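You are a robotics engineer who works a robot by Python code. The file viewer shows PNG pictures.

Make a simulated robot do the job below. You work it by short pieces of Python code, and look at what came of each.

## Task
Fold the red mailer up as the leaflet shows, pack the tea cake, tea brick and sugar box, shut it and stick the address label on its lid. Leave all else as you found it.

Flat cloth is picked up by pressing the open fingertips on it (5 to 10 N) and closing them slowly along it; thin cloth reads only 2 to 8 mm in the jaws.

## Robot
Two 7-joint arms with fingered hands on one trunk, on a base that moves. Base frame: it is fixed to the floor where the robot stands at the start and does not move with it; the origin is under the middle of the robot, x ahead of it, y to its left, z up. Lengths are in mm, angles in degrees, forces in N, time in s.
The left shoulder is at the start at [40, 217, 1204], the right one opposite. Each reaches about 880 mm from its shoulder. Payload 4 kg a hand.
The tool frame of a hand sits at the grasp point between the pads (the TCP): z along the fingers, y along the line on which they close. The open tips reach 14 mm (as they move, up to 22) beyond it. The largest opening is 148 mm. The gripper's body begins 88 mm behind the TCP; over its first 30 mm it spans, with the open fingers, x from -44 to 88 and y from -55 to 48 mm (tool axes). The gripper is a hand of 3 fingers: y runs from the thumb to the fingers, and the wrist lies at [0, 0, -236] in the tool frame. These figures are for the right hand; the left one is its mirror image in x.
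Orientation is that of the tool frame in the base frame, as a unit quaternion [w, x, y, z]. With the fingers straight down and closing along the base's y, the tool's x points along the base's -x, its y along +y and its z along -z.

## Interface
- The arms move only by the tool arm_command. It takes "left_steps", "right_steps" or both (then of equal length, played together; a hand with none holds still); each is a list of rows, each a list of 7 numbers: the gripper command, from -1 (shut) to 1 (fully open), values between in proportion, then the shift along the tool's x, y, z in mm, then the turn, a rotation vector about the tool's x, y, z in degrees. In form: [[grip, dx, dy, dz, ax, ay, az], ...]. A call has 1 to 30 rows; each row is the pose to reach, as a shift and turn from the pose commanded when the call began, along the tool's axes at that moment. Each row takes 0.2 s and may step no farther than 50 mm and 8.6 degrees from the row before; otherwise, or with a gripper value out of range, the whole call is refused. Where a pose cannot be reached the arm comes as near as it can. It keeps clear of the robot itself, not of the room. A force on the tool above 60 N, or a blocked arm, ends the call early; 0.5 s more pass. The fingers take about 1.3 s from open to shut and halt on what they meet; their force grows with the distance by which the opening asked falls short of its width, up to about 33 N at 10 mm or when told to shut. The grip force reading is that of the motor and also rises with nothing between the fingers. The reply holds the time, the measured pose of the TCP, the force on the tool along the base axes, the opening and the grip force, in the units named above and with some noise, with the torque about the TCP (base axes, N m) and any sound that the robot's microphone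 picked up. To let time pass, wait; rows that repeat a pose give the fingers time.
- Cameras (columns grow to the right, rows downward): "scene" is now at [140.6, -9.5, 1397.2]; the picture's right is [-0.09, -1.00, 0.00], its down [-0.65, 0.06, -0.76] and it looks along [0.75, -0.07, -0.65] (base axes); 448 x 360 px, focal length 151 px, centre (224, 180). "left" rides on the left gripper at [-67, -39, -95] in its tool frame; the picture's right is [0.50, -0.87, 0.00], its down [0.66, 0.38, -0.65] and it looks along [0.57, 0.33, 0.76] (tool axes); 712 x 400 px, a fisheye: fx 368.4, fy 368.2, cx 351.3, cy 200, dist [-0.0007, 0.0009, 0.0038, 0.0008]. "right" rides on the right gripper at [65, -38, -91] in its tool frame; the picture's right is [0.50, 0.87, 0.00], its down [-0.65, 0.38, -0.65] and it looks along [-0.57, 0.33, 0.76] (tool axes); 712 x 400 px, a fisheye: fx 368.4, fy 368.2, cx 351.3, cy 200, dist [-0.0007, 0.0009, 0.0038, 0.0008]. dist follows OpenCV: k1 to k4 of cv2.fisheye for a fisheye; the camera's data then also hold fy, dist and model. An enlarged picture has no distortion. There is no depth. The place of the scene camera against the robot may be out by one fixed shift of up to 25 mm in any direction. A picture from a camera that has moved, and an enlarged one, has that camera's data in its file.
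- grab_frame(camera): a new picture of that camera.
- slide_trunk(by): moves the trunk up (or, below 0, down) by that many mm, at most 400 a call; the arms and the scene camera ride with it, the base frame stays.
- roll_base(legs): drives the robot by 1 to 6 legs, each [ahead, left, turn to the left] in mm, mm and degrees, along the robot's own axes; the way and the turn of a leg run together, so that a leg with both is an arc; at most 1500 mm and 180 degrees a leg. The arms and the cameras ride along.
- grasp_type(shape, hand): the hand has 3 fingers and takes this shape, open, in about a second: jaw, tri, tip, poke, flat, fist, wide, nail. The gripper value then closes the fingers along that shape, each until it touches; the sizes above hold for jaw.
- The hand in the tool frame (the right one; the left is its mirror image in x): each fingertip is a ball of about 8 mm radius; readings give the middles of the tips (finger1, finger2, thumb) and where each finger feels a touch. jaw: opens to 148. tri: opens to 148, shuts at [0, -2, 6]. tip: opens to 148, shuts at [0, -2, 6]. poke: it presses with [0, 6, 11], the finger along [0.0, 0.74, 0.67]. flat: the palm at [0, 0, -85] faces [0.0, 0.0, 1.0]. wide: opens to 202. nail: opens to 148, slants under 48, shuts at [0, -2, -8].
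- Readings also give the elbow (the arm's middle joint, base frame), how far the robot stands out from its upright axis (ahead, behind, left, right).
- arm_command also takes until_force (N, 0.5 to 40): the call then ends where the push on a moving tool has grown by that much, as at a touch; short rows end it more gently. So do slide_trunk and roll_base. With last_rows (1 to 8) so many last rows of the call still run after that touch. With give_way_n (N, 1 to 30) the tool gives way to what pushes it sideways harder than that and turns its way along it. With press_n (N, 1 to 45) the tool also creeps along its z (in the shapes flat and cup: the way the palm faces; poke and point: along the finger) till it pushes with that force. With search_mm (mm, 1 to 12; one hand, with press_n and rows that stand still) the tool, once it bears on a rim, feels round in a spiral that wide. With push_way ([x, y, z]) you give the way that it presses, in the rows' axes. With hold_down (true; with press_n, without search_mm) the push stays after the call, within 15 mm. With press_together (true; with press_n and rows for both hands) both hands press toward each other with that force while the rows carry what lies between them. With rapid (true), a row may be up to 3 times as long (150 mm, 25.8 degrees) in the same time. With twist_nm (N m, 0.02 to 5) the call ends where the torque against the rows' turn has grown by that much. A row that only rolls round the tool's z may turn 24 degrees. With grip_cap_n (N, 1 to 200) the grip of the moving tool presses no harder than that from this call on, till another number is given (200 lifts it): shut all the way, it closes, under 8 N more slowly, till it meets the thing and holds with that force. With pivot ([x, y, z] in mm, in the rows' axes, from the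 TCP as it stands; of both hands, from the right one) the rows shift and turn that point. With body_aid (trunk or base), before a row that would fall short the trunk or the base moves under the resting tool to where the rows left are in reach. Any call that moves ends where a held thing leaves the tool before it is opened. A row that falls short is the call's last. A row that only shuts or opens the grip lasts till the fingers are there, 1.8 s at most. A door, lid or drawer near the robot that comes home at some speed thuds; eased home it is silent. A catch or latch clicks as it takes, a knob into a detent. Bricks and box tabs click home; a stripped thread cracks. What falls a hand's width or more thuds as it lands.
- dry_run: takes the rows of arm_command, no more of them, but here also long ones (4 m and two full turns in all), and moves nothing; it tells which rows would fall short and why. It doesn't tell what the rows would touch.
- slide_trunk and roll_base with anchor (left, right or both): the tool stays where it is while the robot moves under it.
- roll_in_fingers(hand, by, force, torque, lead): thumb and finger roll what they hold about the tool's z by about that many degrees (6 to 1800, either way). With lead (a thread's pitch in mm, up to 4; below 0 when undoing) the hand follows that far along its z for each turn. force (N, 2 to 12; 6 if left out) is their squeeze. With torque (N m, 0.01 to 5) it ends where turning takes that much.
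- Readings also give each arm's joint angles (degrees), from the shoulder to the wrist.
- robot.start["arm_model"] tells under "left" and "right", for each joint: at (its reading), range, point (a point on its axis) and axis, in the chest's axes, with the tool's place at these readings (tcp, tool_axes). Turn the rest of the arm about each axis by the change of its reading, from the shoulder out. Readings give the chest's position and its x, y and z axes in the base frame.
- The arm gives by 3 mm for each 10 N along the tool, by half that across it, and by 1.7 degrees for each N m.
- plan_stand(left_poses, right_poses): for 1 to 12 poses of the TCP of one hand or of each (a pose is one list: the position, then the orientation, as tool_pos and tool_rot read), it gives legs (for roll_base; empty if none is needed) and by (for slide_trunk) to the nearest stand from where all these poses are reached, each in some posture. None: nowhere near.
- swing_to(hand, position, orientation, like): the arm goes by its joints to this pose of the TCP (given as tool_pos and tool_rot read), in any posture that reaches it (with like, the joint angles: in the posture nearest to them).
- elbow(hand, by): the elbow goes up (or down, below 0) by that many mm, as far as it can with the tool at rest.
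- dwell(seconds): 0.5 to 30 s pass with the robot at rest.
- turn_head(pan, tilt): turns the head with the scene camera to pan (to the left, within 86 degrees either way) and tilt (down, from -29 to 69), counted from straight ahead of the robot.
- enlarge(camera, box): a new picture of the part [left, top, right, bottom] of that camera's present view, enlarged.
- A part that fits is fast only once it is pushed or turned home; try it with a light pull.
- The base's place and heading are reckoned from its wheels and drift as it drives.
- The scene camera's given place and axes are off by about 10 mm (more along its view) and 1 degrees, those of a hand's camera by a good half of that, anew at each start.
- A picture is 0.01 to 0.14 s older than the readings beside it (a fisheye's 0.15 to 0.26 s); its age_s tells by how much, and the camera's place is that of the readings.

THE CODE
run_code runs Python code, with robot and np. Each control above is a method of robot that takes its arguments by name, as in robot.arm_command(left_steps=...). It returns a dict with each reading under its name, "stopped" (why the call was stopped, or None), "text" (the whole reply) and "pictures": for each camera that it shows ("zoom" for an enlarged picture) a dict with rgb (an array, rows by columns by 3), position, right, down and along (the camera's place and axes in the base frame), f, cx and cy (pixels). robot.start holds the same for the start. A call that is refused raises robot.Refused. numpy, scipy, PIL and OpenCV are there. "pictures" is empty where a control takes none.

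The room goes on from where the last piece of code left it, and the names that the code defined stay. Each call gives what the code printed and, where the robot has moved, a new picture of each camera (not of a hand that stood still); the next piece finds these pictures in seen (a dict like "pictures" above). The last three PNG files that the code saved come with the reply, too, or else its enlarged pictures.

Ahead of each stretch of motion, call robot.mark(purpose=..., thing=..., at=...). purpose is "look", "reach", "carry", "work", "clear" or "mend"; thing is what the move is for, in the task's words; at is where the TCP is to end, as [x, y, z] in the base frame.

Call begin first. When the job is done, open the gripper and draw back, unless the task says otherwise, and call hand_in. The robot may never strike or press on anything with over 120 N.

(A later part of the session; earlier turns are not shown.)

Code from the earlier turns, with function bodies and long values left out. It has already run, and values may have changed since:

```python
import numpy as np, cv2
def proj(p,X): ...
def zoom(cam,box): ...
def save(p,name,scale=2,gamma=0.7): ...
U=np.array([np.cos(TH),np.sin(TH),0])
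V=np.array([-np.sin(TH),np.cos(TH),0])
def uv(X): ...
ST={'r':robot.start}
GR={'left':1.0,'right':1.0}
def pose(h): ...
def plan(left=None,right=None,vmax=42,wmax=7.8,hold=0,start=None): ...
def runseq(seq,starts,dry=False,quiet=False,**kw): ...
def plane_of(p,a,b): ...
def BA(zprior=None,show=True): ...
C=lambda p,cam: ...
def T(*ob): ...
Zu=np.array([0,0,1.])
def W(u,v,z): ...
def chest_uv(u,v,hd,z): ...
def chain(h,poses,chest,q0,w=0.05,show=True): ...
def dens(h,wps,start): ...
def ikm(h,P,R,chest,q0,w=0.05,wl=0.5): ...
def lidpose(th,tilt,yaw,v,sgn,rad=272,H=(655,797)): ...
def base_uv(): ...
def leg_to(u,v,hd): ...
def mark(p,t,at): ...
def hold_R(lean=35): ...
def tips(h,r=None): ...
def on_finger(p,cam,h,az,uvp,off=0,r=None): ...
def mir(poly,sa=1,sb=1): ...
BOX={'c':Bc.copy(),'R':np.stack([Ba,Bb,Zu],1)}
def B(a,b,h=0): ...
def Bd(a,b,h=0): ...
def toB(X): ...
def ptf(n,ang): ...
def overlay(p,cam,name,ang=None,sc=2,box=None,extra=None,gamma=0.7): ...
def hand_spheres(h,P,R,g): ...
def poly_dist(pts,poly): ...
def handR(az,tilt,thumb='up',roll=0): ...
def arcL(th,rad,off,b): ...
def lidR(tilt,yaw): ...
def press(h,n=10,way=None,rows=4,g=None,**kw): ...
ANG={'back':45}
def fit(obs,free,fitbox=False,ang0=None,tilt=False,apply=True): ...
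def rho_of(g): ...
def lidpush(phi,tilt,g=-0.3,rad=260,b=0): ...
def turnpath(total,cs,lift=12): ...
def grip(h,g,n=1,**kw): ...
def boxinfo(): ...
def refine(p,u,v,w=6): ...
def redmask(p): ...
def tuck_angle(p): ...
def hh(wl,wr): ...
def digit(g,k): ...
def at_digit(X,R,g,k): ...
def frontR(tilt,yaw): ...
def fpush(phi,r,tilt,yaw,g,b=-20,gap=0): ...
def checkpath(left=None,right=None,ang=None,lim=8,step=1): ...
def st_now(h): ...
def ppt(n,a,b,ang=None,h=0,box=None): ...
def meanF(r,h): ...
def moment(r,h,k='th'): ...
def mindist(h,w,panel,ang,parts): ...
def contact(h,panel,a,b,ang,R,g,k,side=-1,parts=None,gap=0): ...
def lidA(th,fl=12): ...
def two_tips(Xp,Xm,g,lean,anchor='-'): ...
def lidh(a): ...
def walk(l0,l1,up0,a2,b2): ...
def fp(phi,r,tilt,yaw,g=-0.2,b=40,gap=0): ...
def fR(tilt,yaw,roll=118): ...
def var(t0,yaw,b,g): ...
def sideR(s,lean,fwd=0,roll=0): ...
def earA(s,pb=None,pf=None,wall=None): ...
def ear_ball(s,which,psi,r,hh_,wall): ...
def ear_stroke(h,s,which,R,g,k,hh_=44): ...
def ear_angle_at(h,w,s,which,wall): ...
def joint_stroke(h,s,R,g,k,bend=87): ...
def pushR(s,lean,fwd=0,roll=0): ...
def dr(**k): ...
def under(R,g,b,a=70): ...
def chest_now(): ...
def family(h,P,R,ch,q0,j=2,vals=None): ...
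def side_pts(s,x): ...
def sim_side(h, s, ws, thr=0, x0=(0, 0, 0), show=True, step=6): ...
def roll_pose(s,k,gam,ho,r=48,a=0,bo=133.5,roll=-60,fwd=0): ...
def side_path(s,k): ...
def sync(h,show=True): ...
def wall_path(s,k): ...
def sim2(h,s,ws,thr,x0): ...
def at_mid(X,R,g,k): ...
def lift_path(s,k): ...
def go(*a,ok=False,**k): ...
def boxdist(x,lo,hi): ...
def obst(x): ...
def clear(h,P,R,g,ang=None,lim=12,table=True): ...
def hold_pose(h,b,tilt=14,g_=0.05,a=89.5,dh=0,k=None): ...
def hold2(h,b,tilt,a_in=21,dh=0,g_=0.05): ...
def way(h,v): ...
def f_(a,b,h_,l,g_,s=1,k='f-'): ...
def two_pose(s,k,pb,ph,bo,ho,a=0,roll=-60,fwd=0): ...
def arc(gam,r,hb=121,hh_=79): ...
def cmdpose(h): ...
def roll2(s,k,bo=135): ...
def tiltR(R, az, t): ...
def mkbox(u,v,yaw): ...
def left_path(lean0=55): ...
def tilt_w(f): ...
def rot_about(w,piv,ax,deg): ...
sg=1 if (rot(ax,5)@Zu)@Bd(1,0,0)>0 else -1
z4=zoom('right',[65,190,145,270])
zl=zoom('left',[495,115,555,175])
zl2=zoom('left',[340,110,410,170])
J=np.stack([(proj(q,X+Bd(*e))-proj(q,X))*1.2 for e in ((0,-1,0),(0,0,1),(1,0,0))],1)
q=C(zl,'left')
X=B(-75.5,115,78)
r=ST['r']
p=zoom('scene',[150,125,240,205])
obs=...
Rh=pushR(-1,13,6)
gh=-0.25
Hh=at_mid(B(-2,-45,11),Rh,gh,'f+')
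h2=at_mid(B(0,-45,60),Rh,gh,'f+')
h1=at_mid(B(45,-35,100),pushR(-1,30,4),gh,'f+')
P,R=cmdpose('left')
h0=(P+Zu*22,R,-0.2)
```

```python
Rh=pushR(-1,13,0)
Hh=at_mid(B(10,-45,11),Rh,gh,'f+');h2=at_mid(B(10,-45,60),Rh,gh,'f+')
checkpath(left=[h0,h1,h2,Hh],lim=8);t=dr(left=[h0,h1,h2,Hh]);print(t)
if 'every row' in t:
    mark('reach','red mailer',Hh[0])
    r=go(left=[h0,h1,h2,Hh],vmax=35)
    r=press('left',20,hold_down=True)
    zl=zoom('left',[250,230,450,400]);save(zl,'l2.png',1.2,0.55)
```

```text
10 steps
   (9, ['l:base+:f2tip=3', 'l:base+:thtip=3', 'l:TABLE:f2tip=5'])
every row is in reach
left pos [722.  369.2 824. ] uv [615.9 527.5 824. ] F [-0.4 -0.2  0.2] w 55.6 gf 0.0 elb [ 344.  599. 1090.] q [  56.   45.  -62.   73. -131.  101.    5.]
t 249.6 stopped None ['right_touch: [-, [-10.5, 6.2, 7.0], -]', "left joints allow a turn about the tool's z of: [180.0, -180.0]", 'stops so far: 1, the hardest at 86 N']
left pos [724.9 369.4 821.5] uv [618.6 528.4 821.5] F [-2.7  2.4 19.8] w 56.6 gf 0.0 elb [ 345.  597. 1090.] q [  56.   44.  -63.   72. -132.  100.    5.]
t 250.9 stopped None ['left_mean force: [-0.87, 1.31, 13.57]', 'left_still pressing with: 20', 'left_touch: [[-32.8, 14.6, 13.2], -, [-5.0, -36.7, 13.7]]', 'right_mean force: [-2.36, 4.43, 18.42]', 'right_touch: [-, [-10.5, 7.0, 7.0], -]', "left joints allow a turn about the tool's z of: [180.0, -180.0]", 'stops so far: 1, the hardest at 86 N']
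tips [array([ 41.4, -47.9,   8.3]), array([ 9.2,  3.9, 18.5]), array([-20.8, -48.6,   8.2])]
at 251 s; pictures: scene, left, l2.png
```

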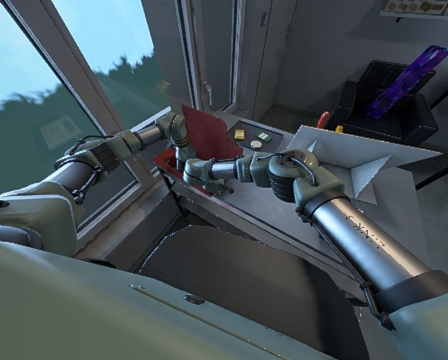

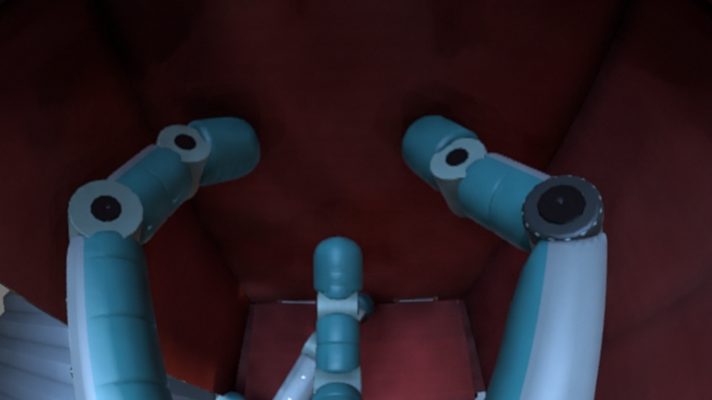

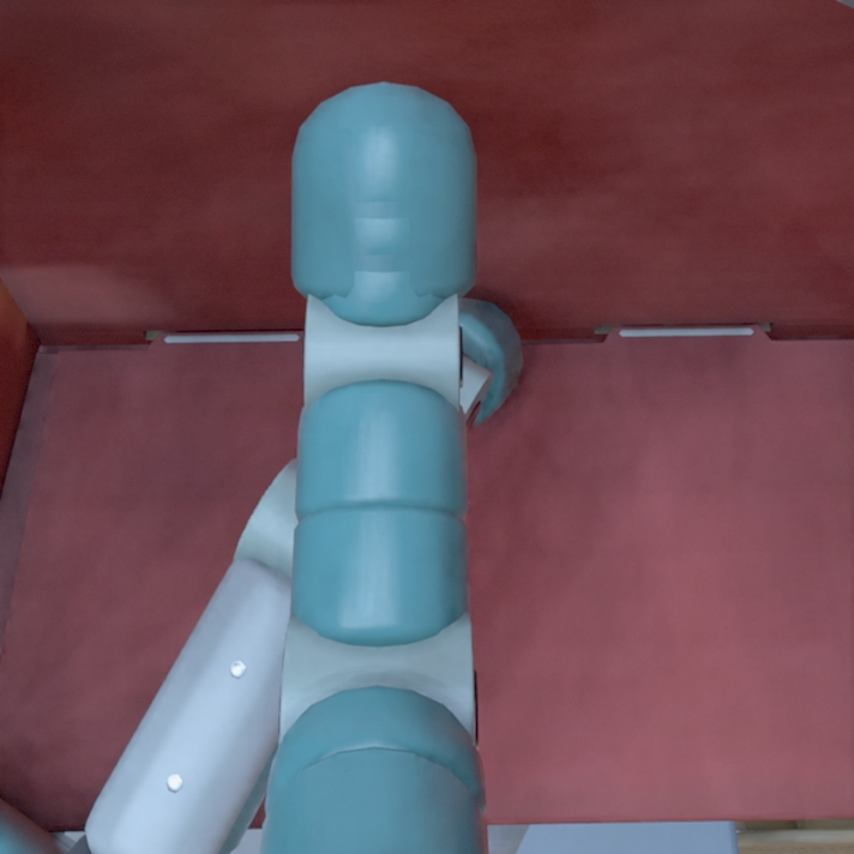

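```python
sync('right');Pm,Rm=pose('right');tp=tips('right')[1];loc=Rm.T@(tp-Pm);print(loc,np.degrees(np.arccos(-Rm[2,2])))
Rt=pushR(1,0,30)
def pin(a,h_,b=109):return (B(a,b,h_)-Rt@loc,Rt,-1)
W_=[pin(0,20),pin(-42,20)]
print(dr(right=W_+[pin(-42,8)]),clear('right',*W_[1],lim=5))
mark('work','right side wall of the mailer',pin(-42,12)[0])
r=go(right=W_,vmax=12,grip_cap_n=4,ok=True)
print([toB(x) for x in tips('right')],BOX['R'].T@np.array(r['right_wrist_force']),(BOX['R'].T@np.array(r['right_wrist_torque'])).round(2).tolist())
zl=zoom('left',[230,270,490,400]);save(zl,'l2.png',1.5,0.55)
```

```text
sync right [ 3.6 -4.3 -7.1]
[-14.9   7.4   2.8] 30.660612712323882
every row is in reach ['bearP-:f1tip=-3', 'bearP+:f2tip=-8', 'bearP-:thtip=-3', 'sideP-:f1tip=-5', 'sideP+:f2tip=-6', 'sideP-:thtip=-5', 'innerP+:f1tip=3', 'innerP+:f22=-8', 'innerP+:thtip=3']
right pos [726.2 205.5 825.9] uv [658.2 369.4 825.9] F [-2.9  2.  -0.1] w 8.5 gf 4.6 elb [ 539.  118. 1146.] q [  77.  -22. -116.   59. -149.   89.  115.]
t 252.7 stopped None ['left_still pressing with: 20', 'left_touch: [[-30.8, 13.6, 15.1], -, [-4.7, -39.9, 13.8]]', 'right_touch: [-, [-10.6, 7.3, 4.6], -]', "right joints allow a turn about the tool's z of: [60.0, -290.0]", 'stops so far: 1, the hardest at 86 N']
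[array([-34.8, 127.4,  15.1]), array([-40.7, 105.4,  16.2]), array([-46.2, 127.3,  20.2])] [ 3.3 -1.1 -0.1] [-0.02, -0.02, 0.07]
at 253 s; pictures: scene, right, l2.png
```

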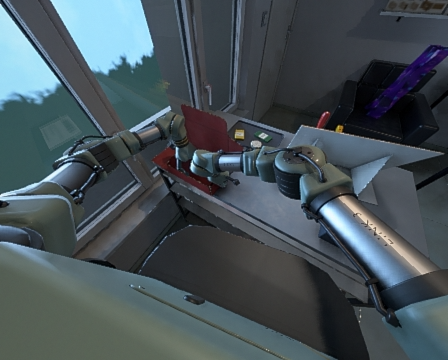

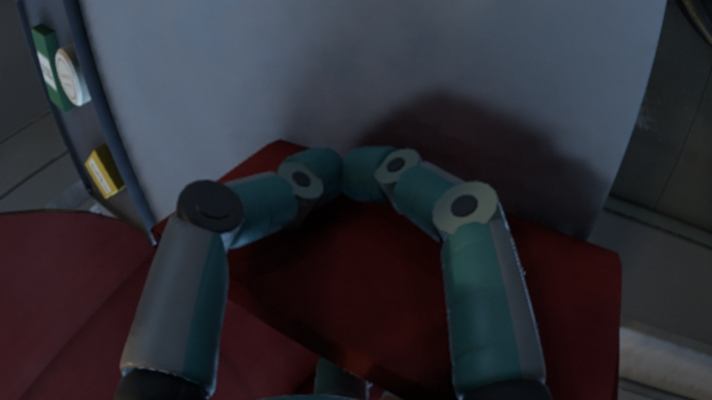

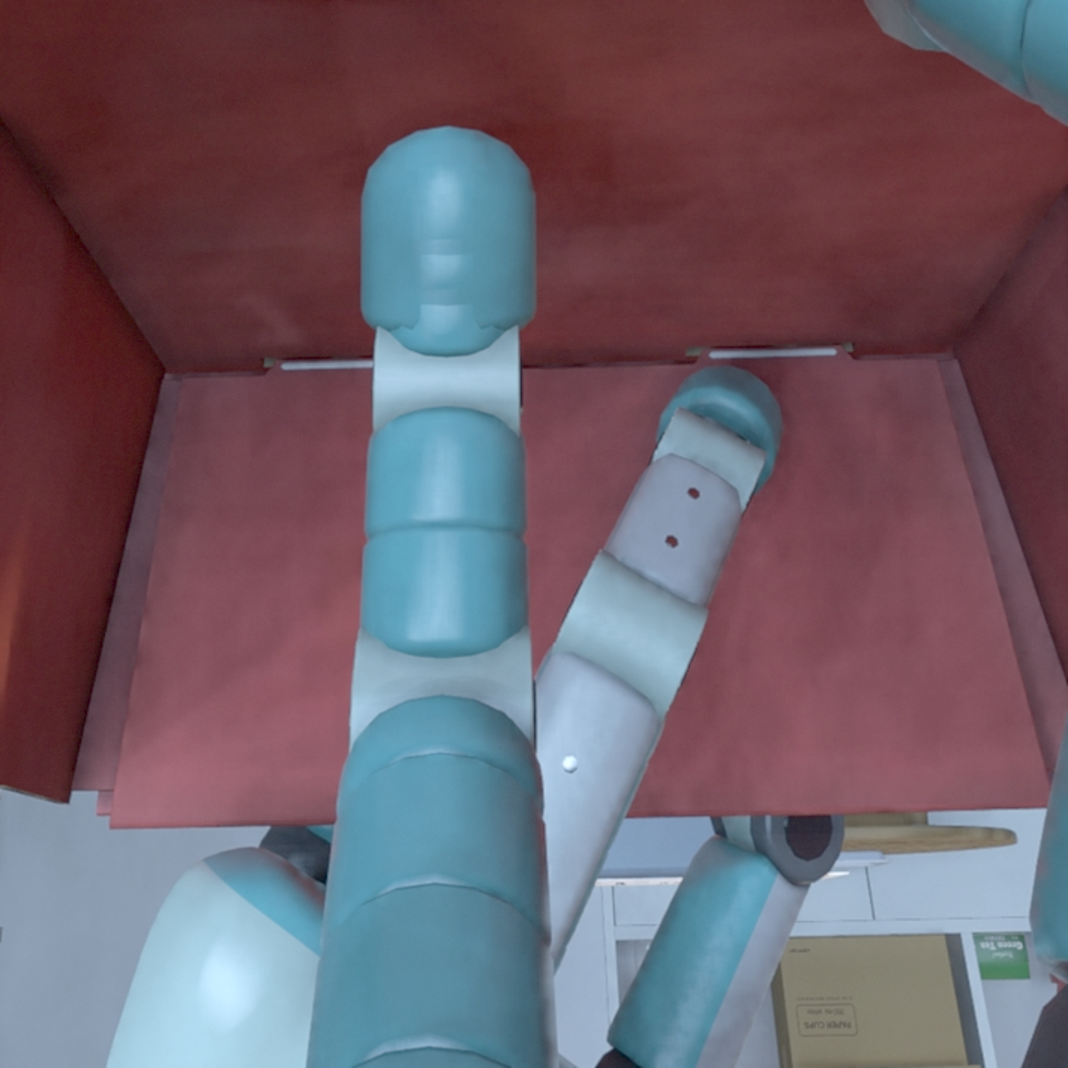

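```python
Rt=pushR(1,0,35)
seq,st=plan(None,[pin(-42,19,109)],20,2,9,{h:cmdpose(h) for h in ('left','right')})
r=runseq(seq,st,press_n=35,push_way=way('right',-Zu),grip_cap_n=7)
print([toB(x) for x in tips('right')],BOX['R'].T@np.array(r['right_wrist_force']),(BOX['R'].T@np.array(r['right_wrist_torque'])).round(2).tolist())
zl=zoom('left',[230,270,490,400]);save(zl,'l2.png',1.5,0.55)
```

```text
right pos [727.2 207.1 813.7] uv [658.8 371.1 813.7] F [-2.9  4.  33.6] w 9.4 gf 7.3 elb [ 523.  130. 1132.] q [  74.  -24. -118.   54. -151.   88.  116.]
t 255.7 stopped None ['left_mean force: [0.46, -0.21, 18.52]', 'left_still pressing with: 20', 'left_touch: [[-32.6, 11.6, 14.5], -, [-5.1, -36.8, 14.2]]', 'right_mean force: [-2.79, 4.11, 30.59]', 'right_touch: [[2.2, 1.4, 4.8], [-10.7, 5.8, 8.0], [-1.0, -4.7, 4.5]]', "right joints allow a turn about the tool's z of: [60.0, -290.0]", 'heard: click, click', 'stops so far: 1, the hardest at 86 N']
[array([-37.6, 127.2,   4.6]), array([-42.6, 106.3,   8.5]), array([-48.7, 126.7,   8.2])] [ 3.9 -3.  33.6] [0.27, -1.27, -0.55]
at 256 s; pictures: scene, right, l2.png
```

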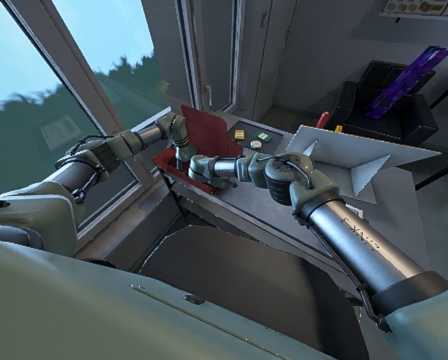

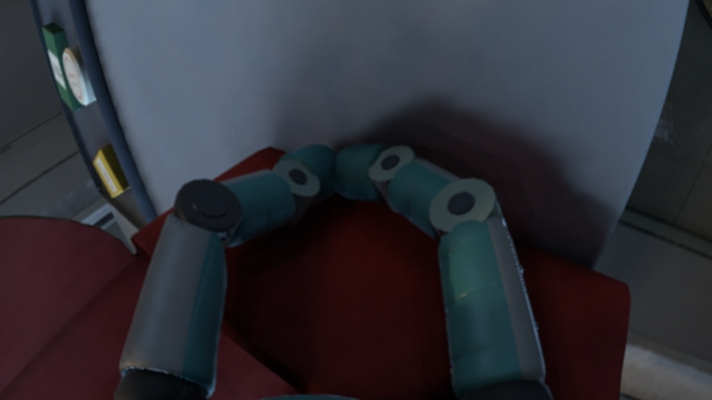

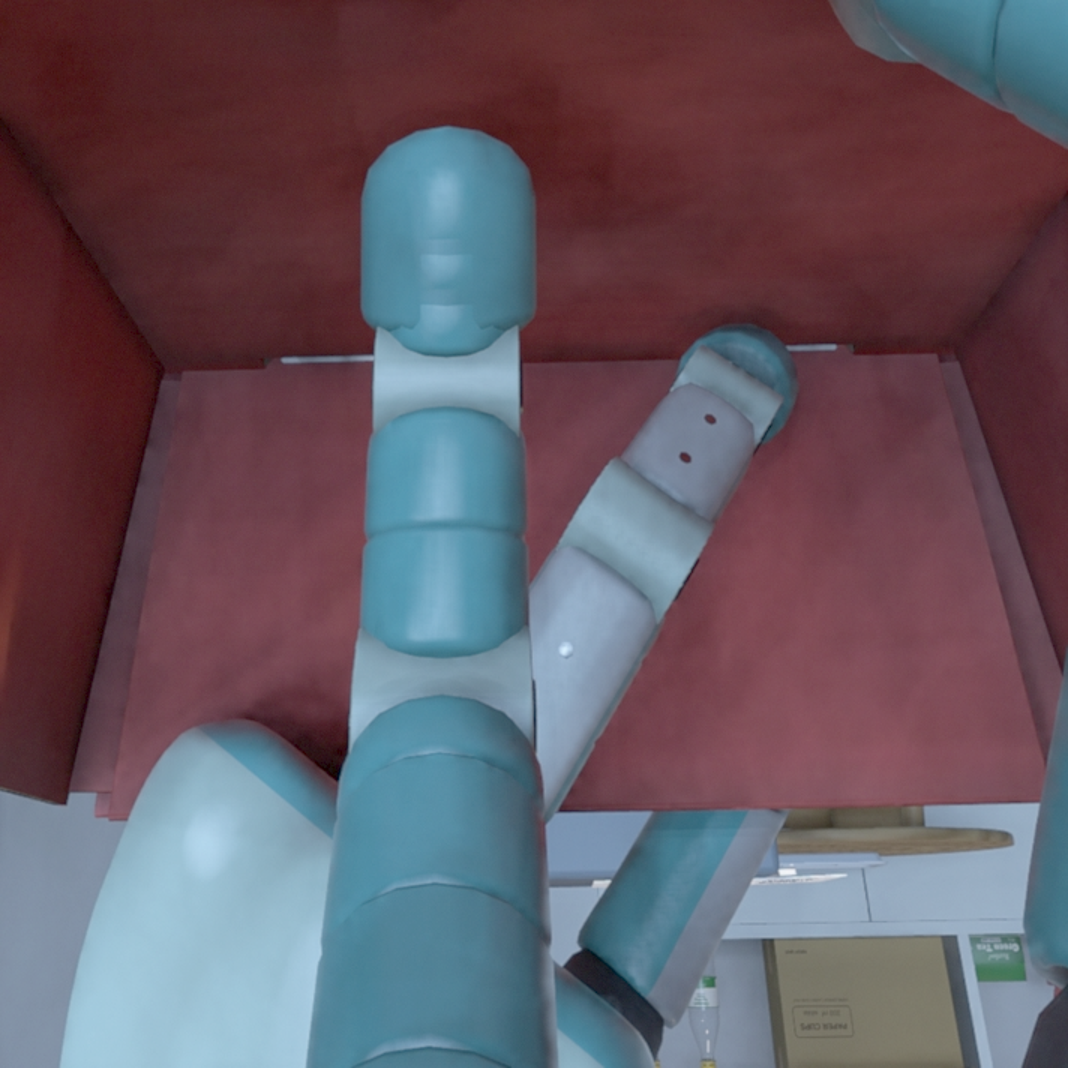

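```python
sync('right');Pc,Rc=cmdpose('right')
TW=[rot_about((Pc,Rc,-1),B(30,120,80),Bd(0,1,0),sg*4)]
seq,st=plan(None,TW,20,2,5,{h:cmdpose(h) for h in ('left','right')})
r=runseq(seq,st,press_n=40,push_way=way('right',-Zu),grip_cap_n=3)
print([toB(x) for x in tips('right')],BOX['R'].T@np.array(r['right_wrist_force']),(BOX['R'].T@np.array(r['right_wrist_torque'])).round(2).tolist())
zl=zoom('left',[230,270,490,400]);save(zl,'l2.png',1.5,0.55)
```

```text
sync right [  0.9  -3.6 -13.7]
right pos [729.7 206.4 812.9] uv [661.4 371.  812.9] F [-6.1  4.3 39.7] w 9.2 gf 2.9 elb [ 515.  130. 1126.] q [  73.  -24. -118.   54. -154.   90.  116.]
t 257.7 stopped None ['left_mean force: [0.09, -1.51, 19.51]', 'left_still pressing with: 20', 'left_touch: [[-32.8, 12.1, 13.6], -, [-6.0, -39.6, 14.1]]', 'right_mean force: [-5.76, 4.75, 38.92]', 'right_touch: [[4.8, 5.0, 5.7], [-10.3, 7.0, 7.0], [-3.0, -5.2, 5.3]]', "right joints allow a turn about the tool's z of: [50.0, -290.0]", 'stops so far: 1, the hardest at 86 N']
[array([-39.9, 127.5,   1.9]), array([-44.6, 105.7,   6.7]), array([-51.3, 126.7,   7.8])] [ 7.1 -2.4 39.7] [0.52, -2.42, -0.78]
at 258 s; pictures: scene, l2.png
```

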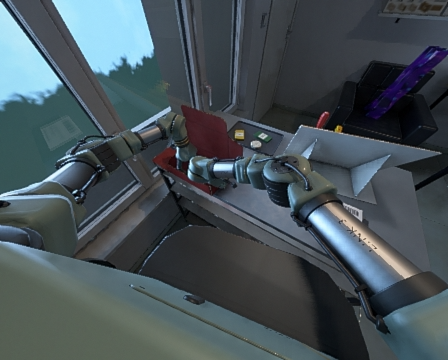

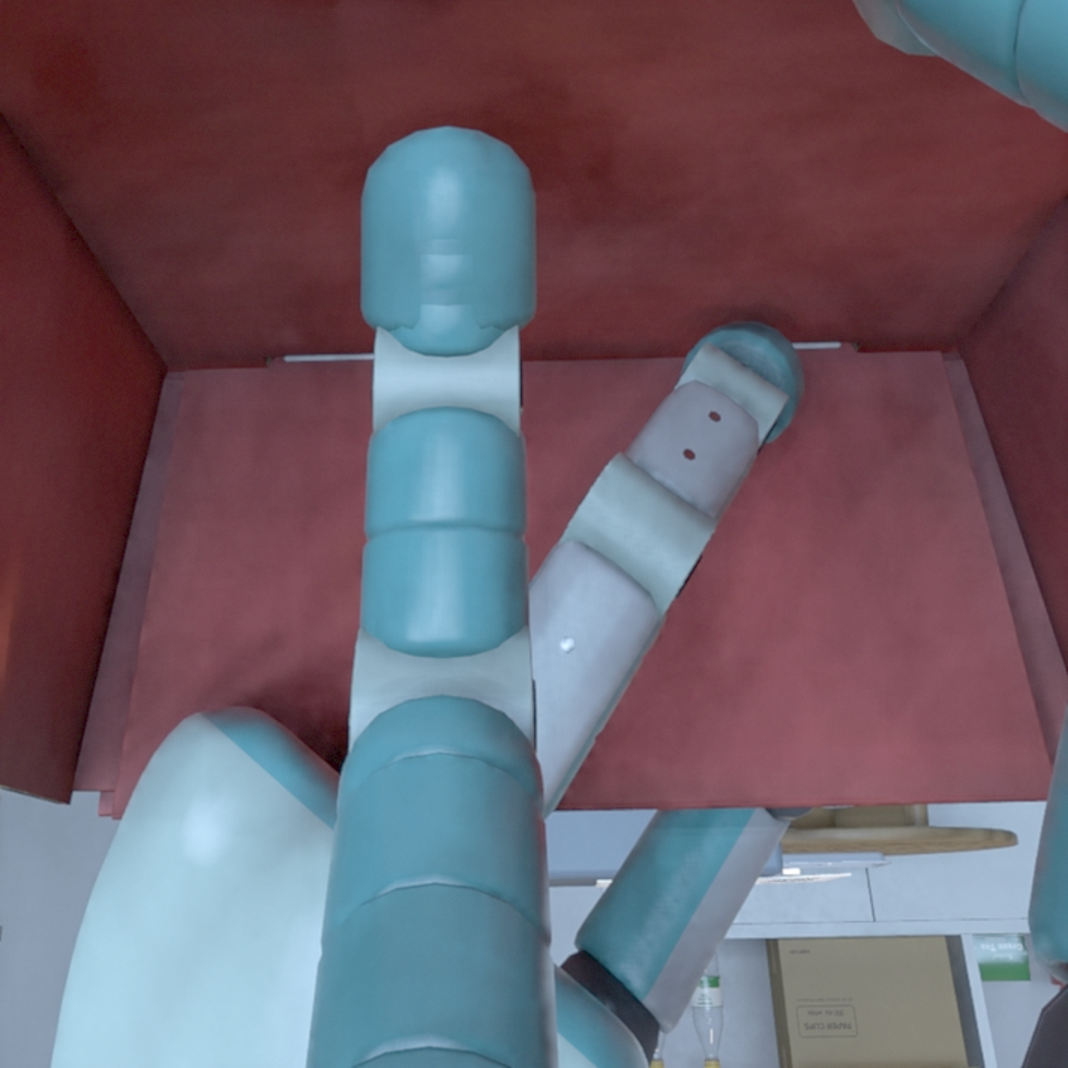

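```python
sync('right');Pm,Rm=pose('right');B0=dict(BOX)
BOX.update(mkbox(612,185,16));BF=dict(BOX)
RH=handR(180,78);HR=at_digit(B(12,50,11),RH,-0.1,'f');preH=at_digit(B(20,85,135),RH,-0.1,'f');print(clear('right',*HR,ang=dict(ANG,back=84,lid=13),lim=12))
BOX.update(B0)
ra=(Pm+Zu*6,Rm,-0.55);rb=(Pm-Rm[:,2]*55+Zu*25,pushR(1,4,28),-0.5);rc=(Pm-Rm[:,2]*60+Zu*70+Bd(0,30,0),pushR(1,8,20),-0.4)
checkpath(right=[ra,rb,rc,preH],lim=2)
t=dr(right=[ra,rb,rc,preH,HR]);print(t)
if 'every row' in t:
    mark('clear','right side wall of the mailer',preH[0])
    r=go(right=[ra,ra],vmax=10,ok=True,grip_cap_n=200)
    sync('right');r=go(right=[rb,rc,preH],vmax=38)
    zl=zoom('left',[230,270,490,400]);save(zl,'l2.png',1.5,0.55)
```

```text
sync right [  4.4  -5.  -13.1]
['base+:f1tip=3', 'base+:f2tip=3', 'fearP+:f11=10', 'sideP+:f11=12', 'innerP-:f11=4', 'TABLE:f1tip=5']
17 steps
   (0, ['r:base+:f2tip=2', 'r:fearP-:palm=-3', 'r:sideP-:palm=-7', 'r:spineP-:palm=-7', 'r:innerP+:palm=-4', 'r:TABLE:f1tip=-8'])
   (1, ['r:sideP-:f1tip=2', 'r:sideP-:thtip=2'])
   (2, ['r:sideP-:f1tip=1', 'r:sideP-:thtip=2'])
   (3, ['r:sideP-:f1tip=1'])
every row is in reach
right pos [733.4 208.3 821.8] uv [664.5 373.8 821.8] F [3.6 2.6 9. ] w 35.7 gf 0.1 elb [ 524.  128. 1120.] q [  72.  -24. -116.   57. -162.   95.  116.]
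t 259.1 stopped None ['left_still pressing with: 20', 'left_touch: [[-32.8, 14.5, 15.8], -, [-5.3, -38.4, 14.9]]', 'right_touch: [[19.2, 15.0, 8.8], -, -]', "right joints allow a turn about the tool's z of: [50.0, -290.0]", 'stops so far: 1, the hardest at 86 N']
sync right [-5.4 -1.3 -3.9]
right pos [642.8 -50.4 946.2] uv [636.8 101.1 946.2] F [ 0.4 -0.7 -0.7] w 66.7 gf 0.1 elb [ 622. -172. 1265.] q [  98.   28. -110.  120. -130.   86.   68.]
t 262.7 stopped None ['left_still pressing with: 20', 'left_touch: [[-32.8, 14.0, 15.0], -, [-4.3, -38.3, 15.5]]', "right joints allow a turn about the tool's z of: [140.0, -260.0]", 'stops so far: 1, the hardest at 86 N']
at 263 s; pictures: scene, right, l2.png
```

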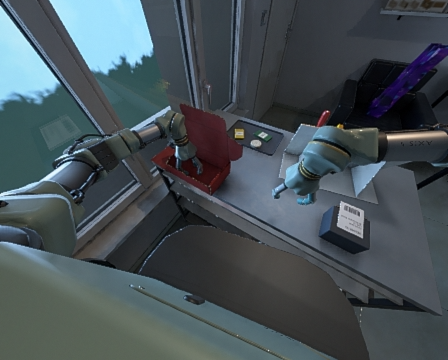

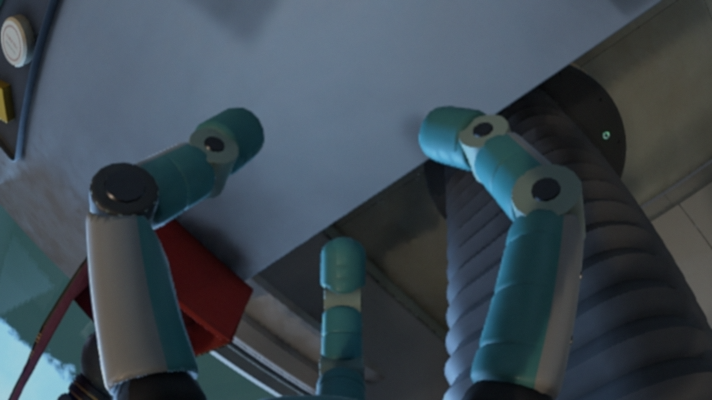

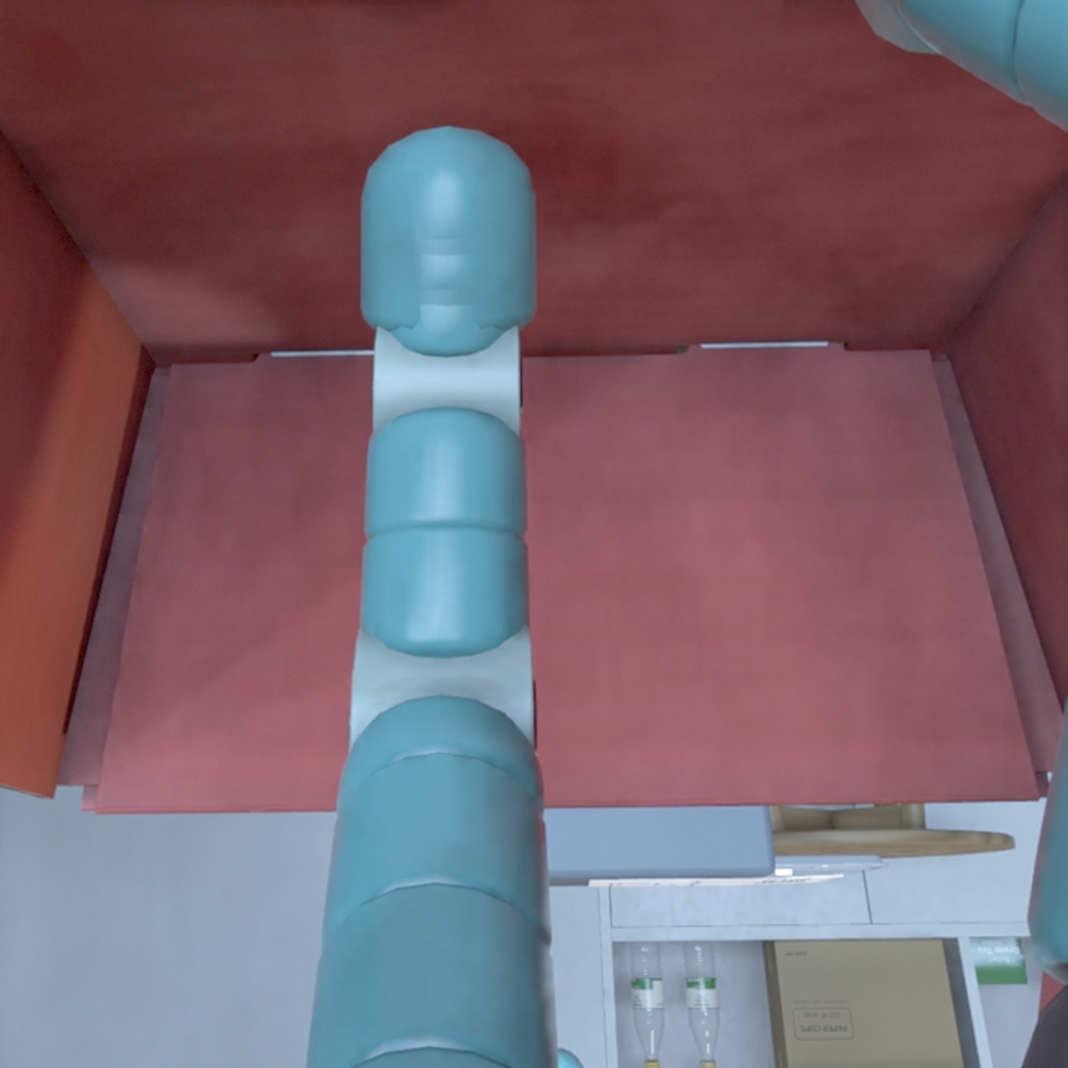

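```python
p=zoom('scene',[140,95,260,205]);save(p,'s1.png',2);overlay(p,'scene','s1o.png',dict(ANG,front=84,back=84,spineP=78,innerP=102))
```

```text
at 263 s; pictures: s1.png, s1o.png
```

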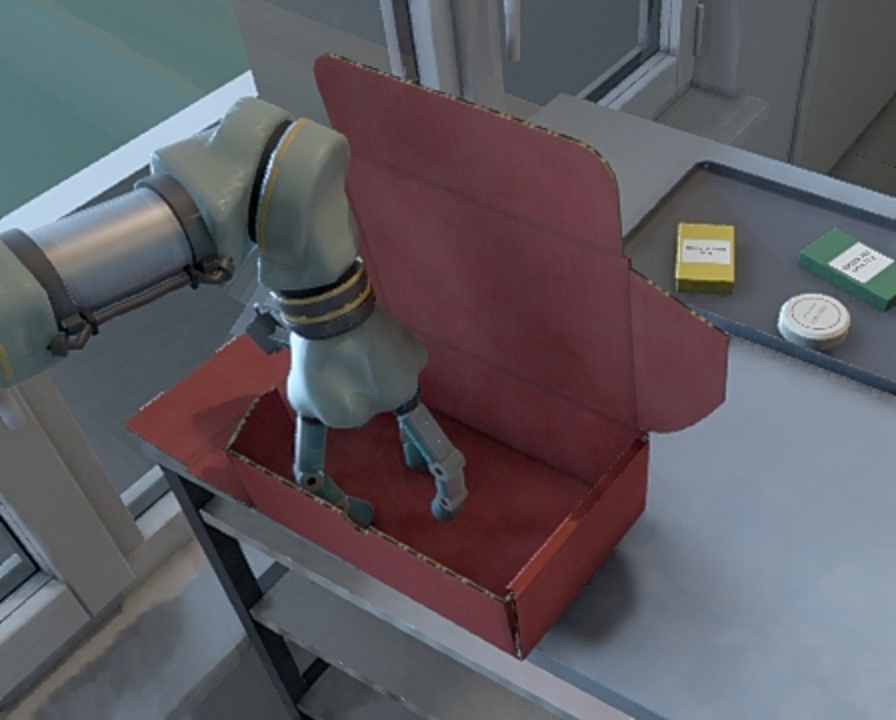

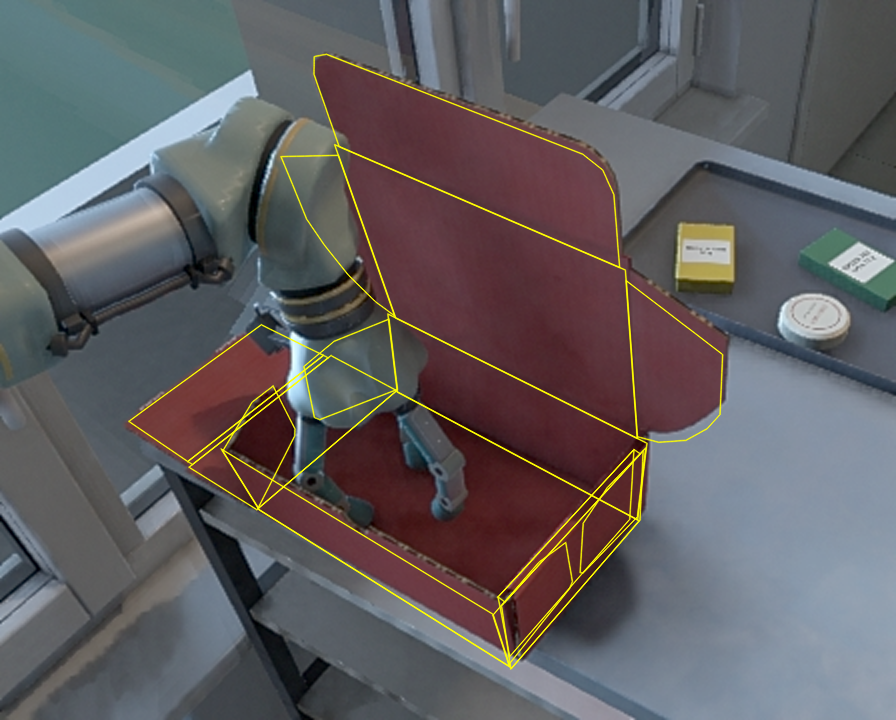

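```python
ANG.update(front=84,back=84,spineP=78,innerP=102)
obs=[(p,'scene',2,[('front',152.3,-121,229,449),('front',152.3,121,506,599),('base',80,124,521,659),('base',-80,124,646,510),('back',-155,121,648,432),('innerM',73,-278,126,426),('lid',-310,113,629,258),('flapP',-277,178,728,337),('flapP',-223,178,724,402)])]
ang,box=fit(obs,['front','back','lid'],fitbox=True);boxinfo();B0=dict(BOX)
def carried(w,b0,b1):
    Q=b1['R']@b0['R'].T;return (b1['c']+Q@(w[0]-b0['c']),Q@w[1],w[2])
def boxuv(b):return np.r_[uv(b['c'])[:2],np.degrees(np.arctan2(-b['R'][:,0]@V,-b['R'][:,0]@U))]
sync('left');Pm,Rm=pose('left');Pc,Rc=cmdpose('left');x0=boxuv(B0);x1=np.array([612,185,16.])
w0=(Pm+(Pc-Pm)*0.45,Rm,GR['left'])
DR=[carried(w0,B0,mkbox(*(x0+(x1-x0)*t))) for t in (0.25,0.5,0.75,1)]
for t,w in zip((0.25,0.5,0.75,1),DR):
    BOX.update(mkbox(*(x0+(x1-x0)*t)));print(clear('right',*st_now('right'),lim=20),hh(w,st_now('right')))
BOX.update(B0);print(dr(left=DR))
```

```text
{'front': 86.0, 'back': 85.0, 'lid': 11.6} box [ 5.7 -0.7  2.1] res [-1.4 -2.1  1.2  1.2  1.2  1.5 -0.8 -1.1  0.3  0.5 -0.5 -0.9  0.6 -0.2 -0.2  1.4 -0.1 -1.1]
box centre [632.2 496.1 804.2] yaw(a from -u) -0.8 up [0.0, 0.0, 1.0]
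sync left [-3.4  1.4 -9.3]
[] (259, 'f11', 'f22')
[] (184, 'f11', 'f22')
[] (113, 'f11', 'f22')
['lid+:th1=13'] (43, 'palm', 'f22')
every row is in reach
at 263 s; pictures: scene
```

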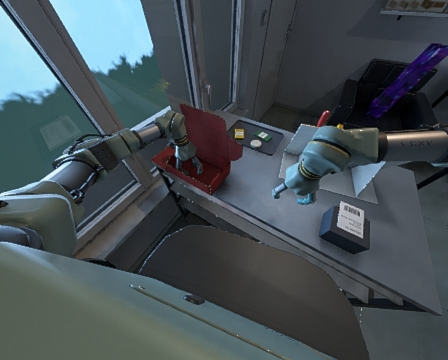

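```python
mark('carry','red mailer',DR[-1][0])
seq,st=plan([w0]+DR,None,26,5,0,{h:cmdpose(h) for h in ('left','right')})
r=runseq(seq,st,press_n=10,push_way=way('left',-Zu))
BOX.update(mkbox(*x1));print([toB(x) for x in tips('left')])
p=zoom('scene',[180,100,330,250]);save(p,'s1.png',2);overlay(p,'scene','s1o.png')
```

```text
left pos [626.1  67.3 821.9] uv [593.1 211.6 821.9] F [1.3 3.7 9.4] w 56.9 gf 0.1 elb [ 407.  483. 1014.] q [  51.   22.  -68.  104. -156.  109.   67.]
t 266.7 stopped None ['left_touch: [[-32.0, 13.2, 15.2], -, [-5.0, -40.0, 14.4]]', "left joints allow a turn about the tool's z of: [280.0, -110.0]", 'stops so far: 1, the hardest at 86 N']
[array([ 40.5, -48.2,   8. ]), array([11.9,  5.7, 19. ]), array([-22. , -46. ,   7.1])]
at 267 s; pictures: scene, left, s1.png, s1o.png
```

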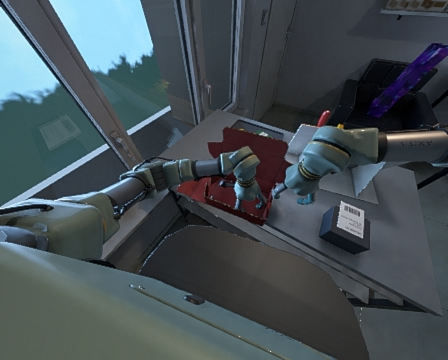

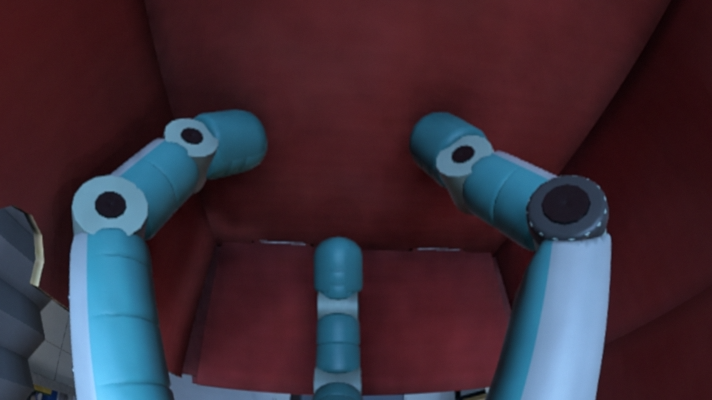

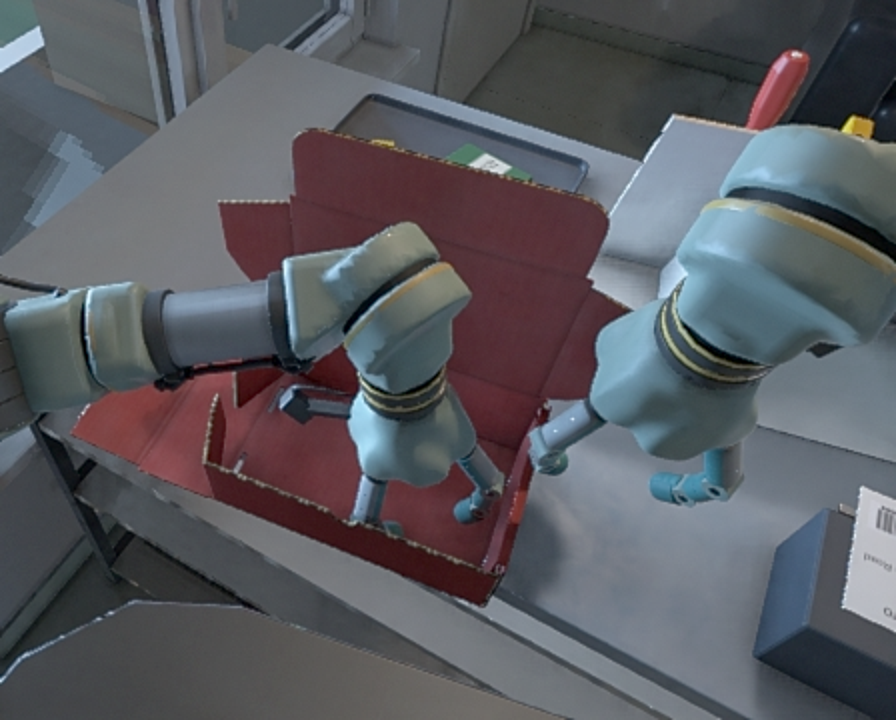

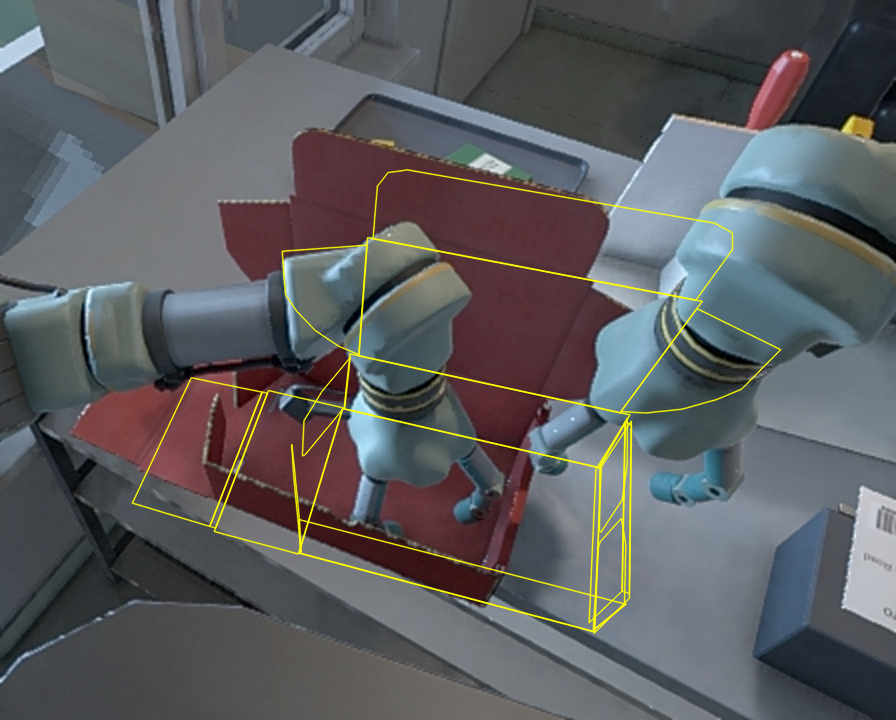

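```python
BOX.update(mkbox(615,270,9))
obs=[(p,'scene',2,[('front',152.3,-121,204,461),('front',152.3,121,497,577),('base',80,124,484,606),('base',78,-122.5,214,499),('back',-155,121,549,401),('innerM',73,-278,72,434),('lid',-310,113,591,282),('lid',-310,-113,290,197),('flapM',-277,-178,218,201),('bearM',-81,-191,238,407)])]
ang,box=fit(obs,['front','back','lid','bearM'],fitbox=True);boxinfo();B0=dict(BOX);print([toB(x) for x in tips('left')],[toB(x) for x in tips('right')])
overlay(p,'scene','s1o.png')
sync('left');Pm,Rm=pose('left');x1=np.array([612,200,17.])
BOX.update(mkbox(*x1));LL=left_path();wait=(LL[0][0]+Zu*75,LL[0][1],-0.2);BOX.update(B0)
l1=(Pm+Zu*35+Bd(0,-12,0),Rm,-0.25);l2=(Pm+Zu*105+Bd(10,-55,0),tiltR(Rm,-60,6),-0.25);l3=(B(70,-170,125),pushR(-1,40,0),-0.2)
Rg=pushR(1,0,3);Rs=st_now('right')
r1=(Rs[0]+Zu*3,Rs[1],Rs[2]);r2=(B(8,135,125),pushR(1,0,8),-0.3);r3=(B(4,123,92),Rg,-0.45);r4=(B(0,123,24),Rg,-0.45)
checkpath(left=[l1,l2,l3,wait],right=[r1,r2,r3,r4],lim=5);print(dr(left=[l1,l2,l3,wait],right=[r1,r2,r3,r4]),toB(wait[0]))
```

```text
{'front': 84.4, 'back': 84.3, 'lid': 12.0, 'bearM': 70.6} box [-13.1  -4.9  -0.9] res [-0.2  0.2  0.6 -0.1 -0.9  1.6  0.6 -1.9 -0.3 -0.9 -0.1 -0.2  2.6 -0.1 -1.  -1.7 -0.3  2.6 -0.3  0.3]
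box centre [603.4 262.2 804.2] yaw(a from -u) 8.1 up [0.0, 0.0, 1.0]
[array([49.1, 35.4,  8. ]), array([13.4, 84.8, 19. ]), array([-13.1,  29. ,   7.1])] [array([  2.2, 201.7, 133. ]), array([ 13.5, 130. , 132.2]), array([-51.7, 157.7, 146.3])]
sync left [-2.5  0.3 -3.6]
20 steps
   (0, ['l:front+:f21=3'])
   (14, ['r:sideP-:f1tip=4', 'r:sideP-:thtip=4'])
   (15, ['r:sideP-:f1tip=4', 'r:sideP-:thtip=4'])
   (16, ['r:sideP-:f1tip=4', 'r:sideP-:thtip=4'])
   (17, ['r:sideP-:f1tip=4', 'r:sideP-:thtip=4'])
   (18, ['r:sideP-:f1tip=4', 'r:sideP-:thtip=4'])
   (19, ['l:innerM+:thtip=3', 'l:WALL:wrist=22', 'r:sideP-:f1tip=4', 'r:sideP-:thtip=4'])
every row is in reach [  78.2 -255.5   29.6]
at 267 s; pictures: scene, s1o.png
```

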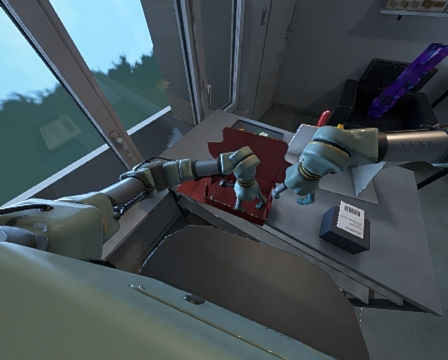

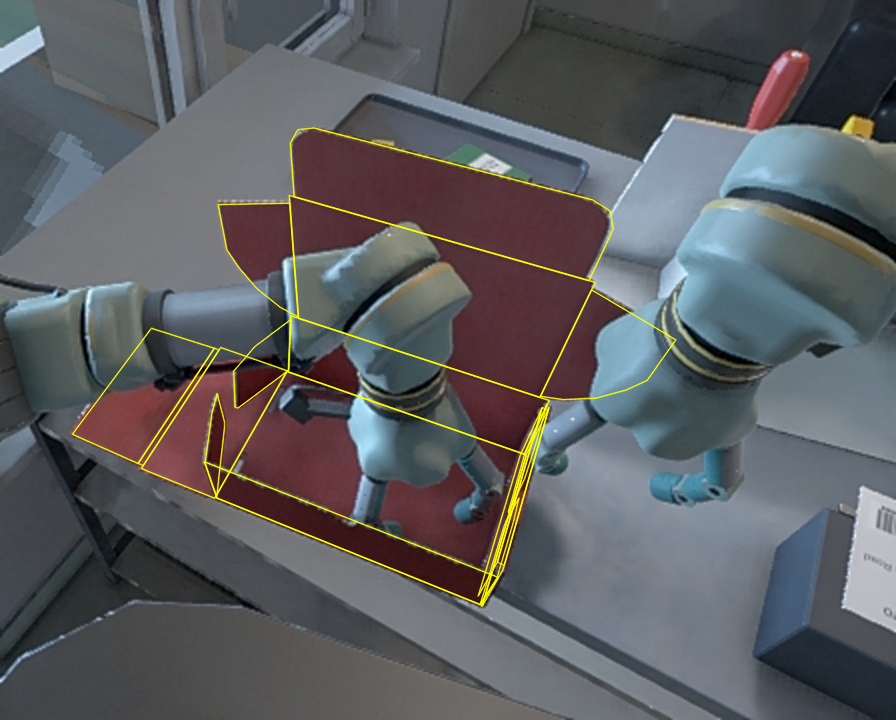

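```python
wait=(LL[0][0]+Zu*112,LL[0][1],-0.2)
l1=(Pm+Zu*35+Bd(-8,-12,0),Rm,-0.25);l2=(Pm+Zu*105+Bd(0,-55,0),tiltR(Rm,-60,6),-0.25)
Rg=pushR(1,0,0);r3=(B(3,125,92),Rg,-0.42);r4=(B(0,125,15),Rg,-0.42)
checkpath(left=[l1,l2,l3,wait],right=[r1,r2,r3,r4],lim=4);t=dr(left=[l1,l2,l3,wait],right=[r1,r2,r3,r4]);print(t)
if 'every row' in t:
    mark('reach','right side wall of the mailer',r4[0])
    r=go(left=[l1,l2,l3,wait],right=[r1,r2,r3,r4],vmax=32)
    r=grip('right',-1,n=2)
    print([toB(x) for x in tips('right')],BOX['R'].T@np.array(r['right_wrist_force']))
    p=zoom('scene',[180,100,330,250]);save(p,'s1.png',2);overlay(p,'scene','s1o.png')
```

```text
19 steps
   (18, ['l:WALL:wrist=22', 'r:base+:f2tip=1', 'r:TABLE:f1tip=4'])
every row is in reach
left pos [592.6 376.9 866.8] uv [488.2 504.8 866.8] F [-0.5 -0.2 -0.7] w 59.0 gf 0.1 elb [ 165.  647. 1086.] q [ 19.  66. -36.  86. -78.  83.   2.]
right pos [637.6  -8.7 818.6] uv [622.  140.4 818.6] F [-0.5  0.   2. ] w 41.9 gf 0.0 elb [ 618. -128. 1144.] q [  77.   21. -105.   99. -132.   86.   93.]
t 270.6 stopped None ['right_touch: [-, [-24.2, 15.9, 15.0], -]', "left joints allow a turn about the tool's z of: [170.0, -170.0]", "right joints allow a turn about the tool's z of: [100.0, -280.0]", 'stops so far: 1, the hardest at 86 N']
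right pos [638.7 -11.4 818.9] uv [623.7 138.  818.9] F [ 0.7  0.5 -0.4] w 10.1 gf 32.8 elb [ 617. -130. 1144.] q [  77.   21. -105.  100. -132.   86.   94.]
t 273.1 stopped None ['left_mean force: [-0.07, -0.03, -0.1]', 'right_mean force: [-0.13, 0.27, 1.57]', 'right_touch: [-, [-7.6, 4.2, 6.4], [-1.2, -5.3, 4.2]]', "right joints allow a turn about the tool's z of: [100.0, -280.0]", 'stops so far: 1, the hardest at 86 N']
[array([ -0.5, 130.1,  10. ]), array([ -1.7, 111.9,   9.4]), array([ -9.6, 130.4,  10.5])] [-0.7 -0.6 -0.4]
at 273 s; pictures: scene, right, left, s1.png, s1o.png
```

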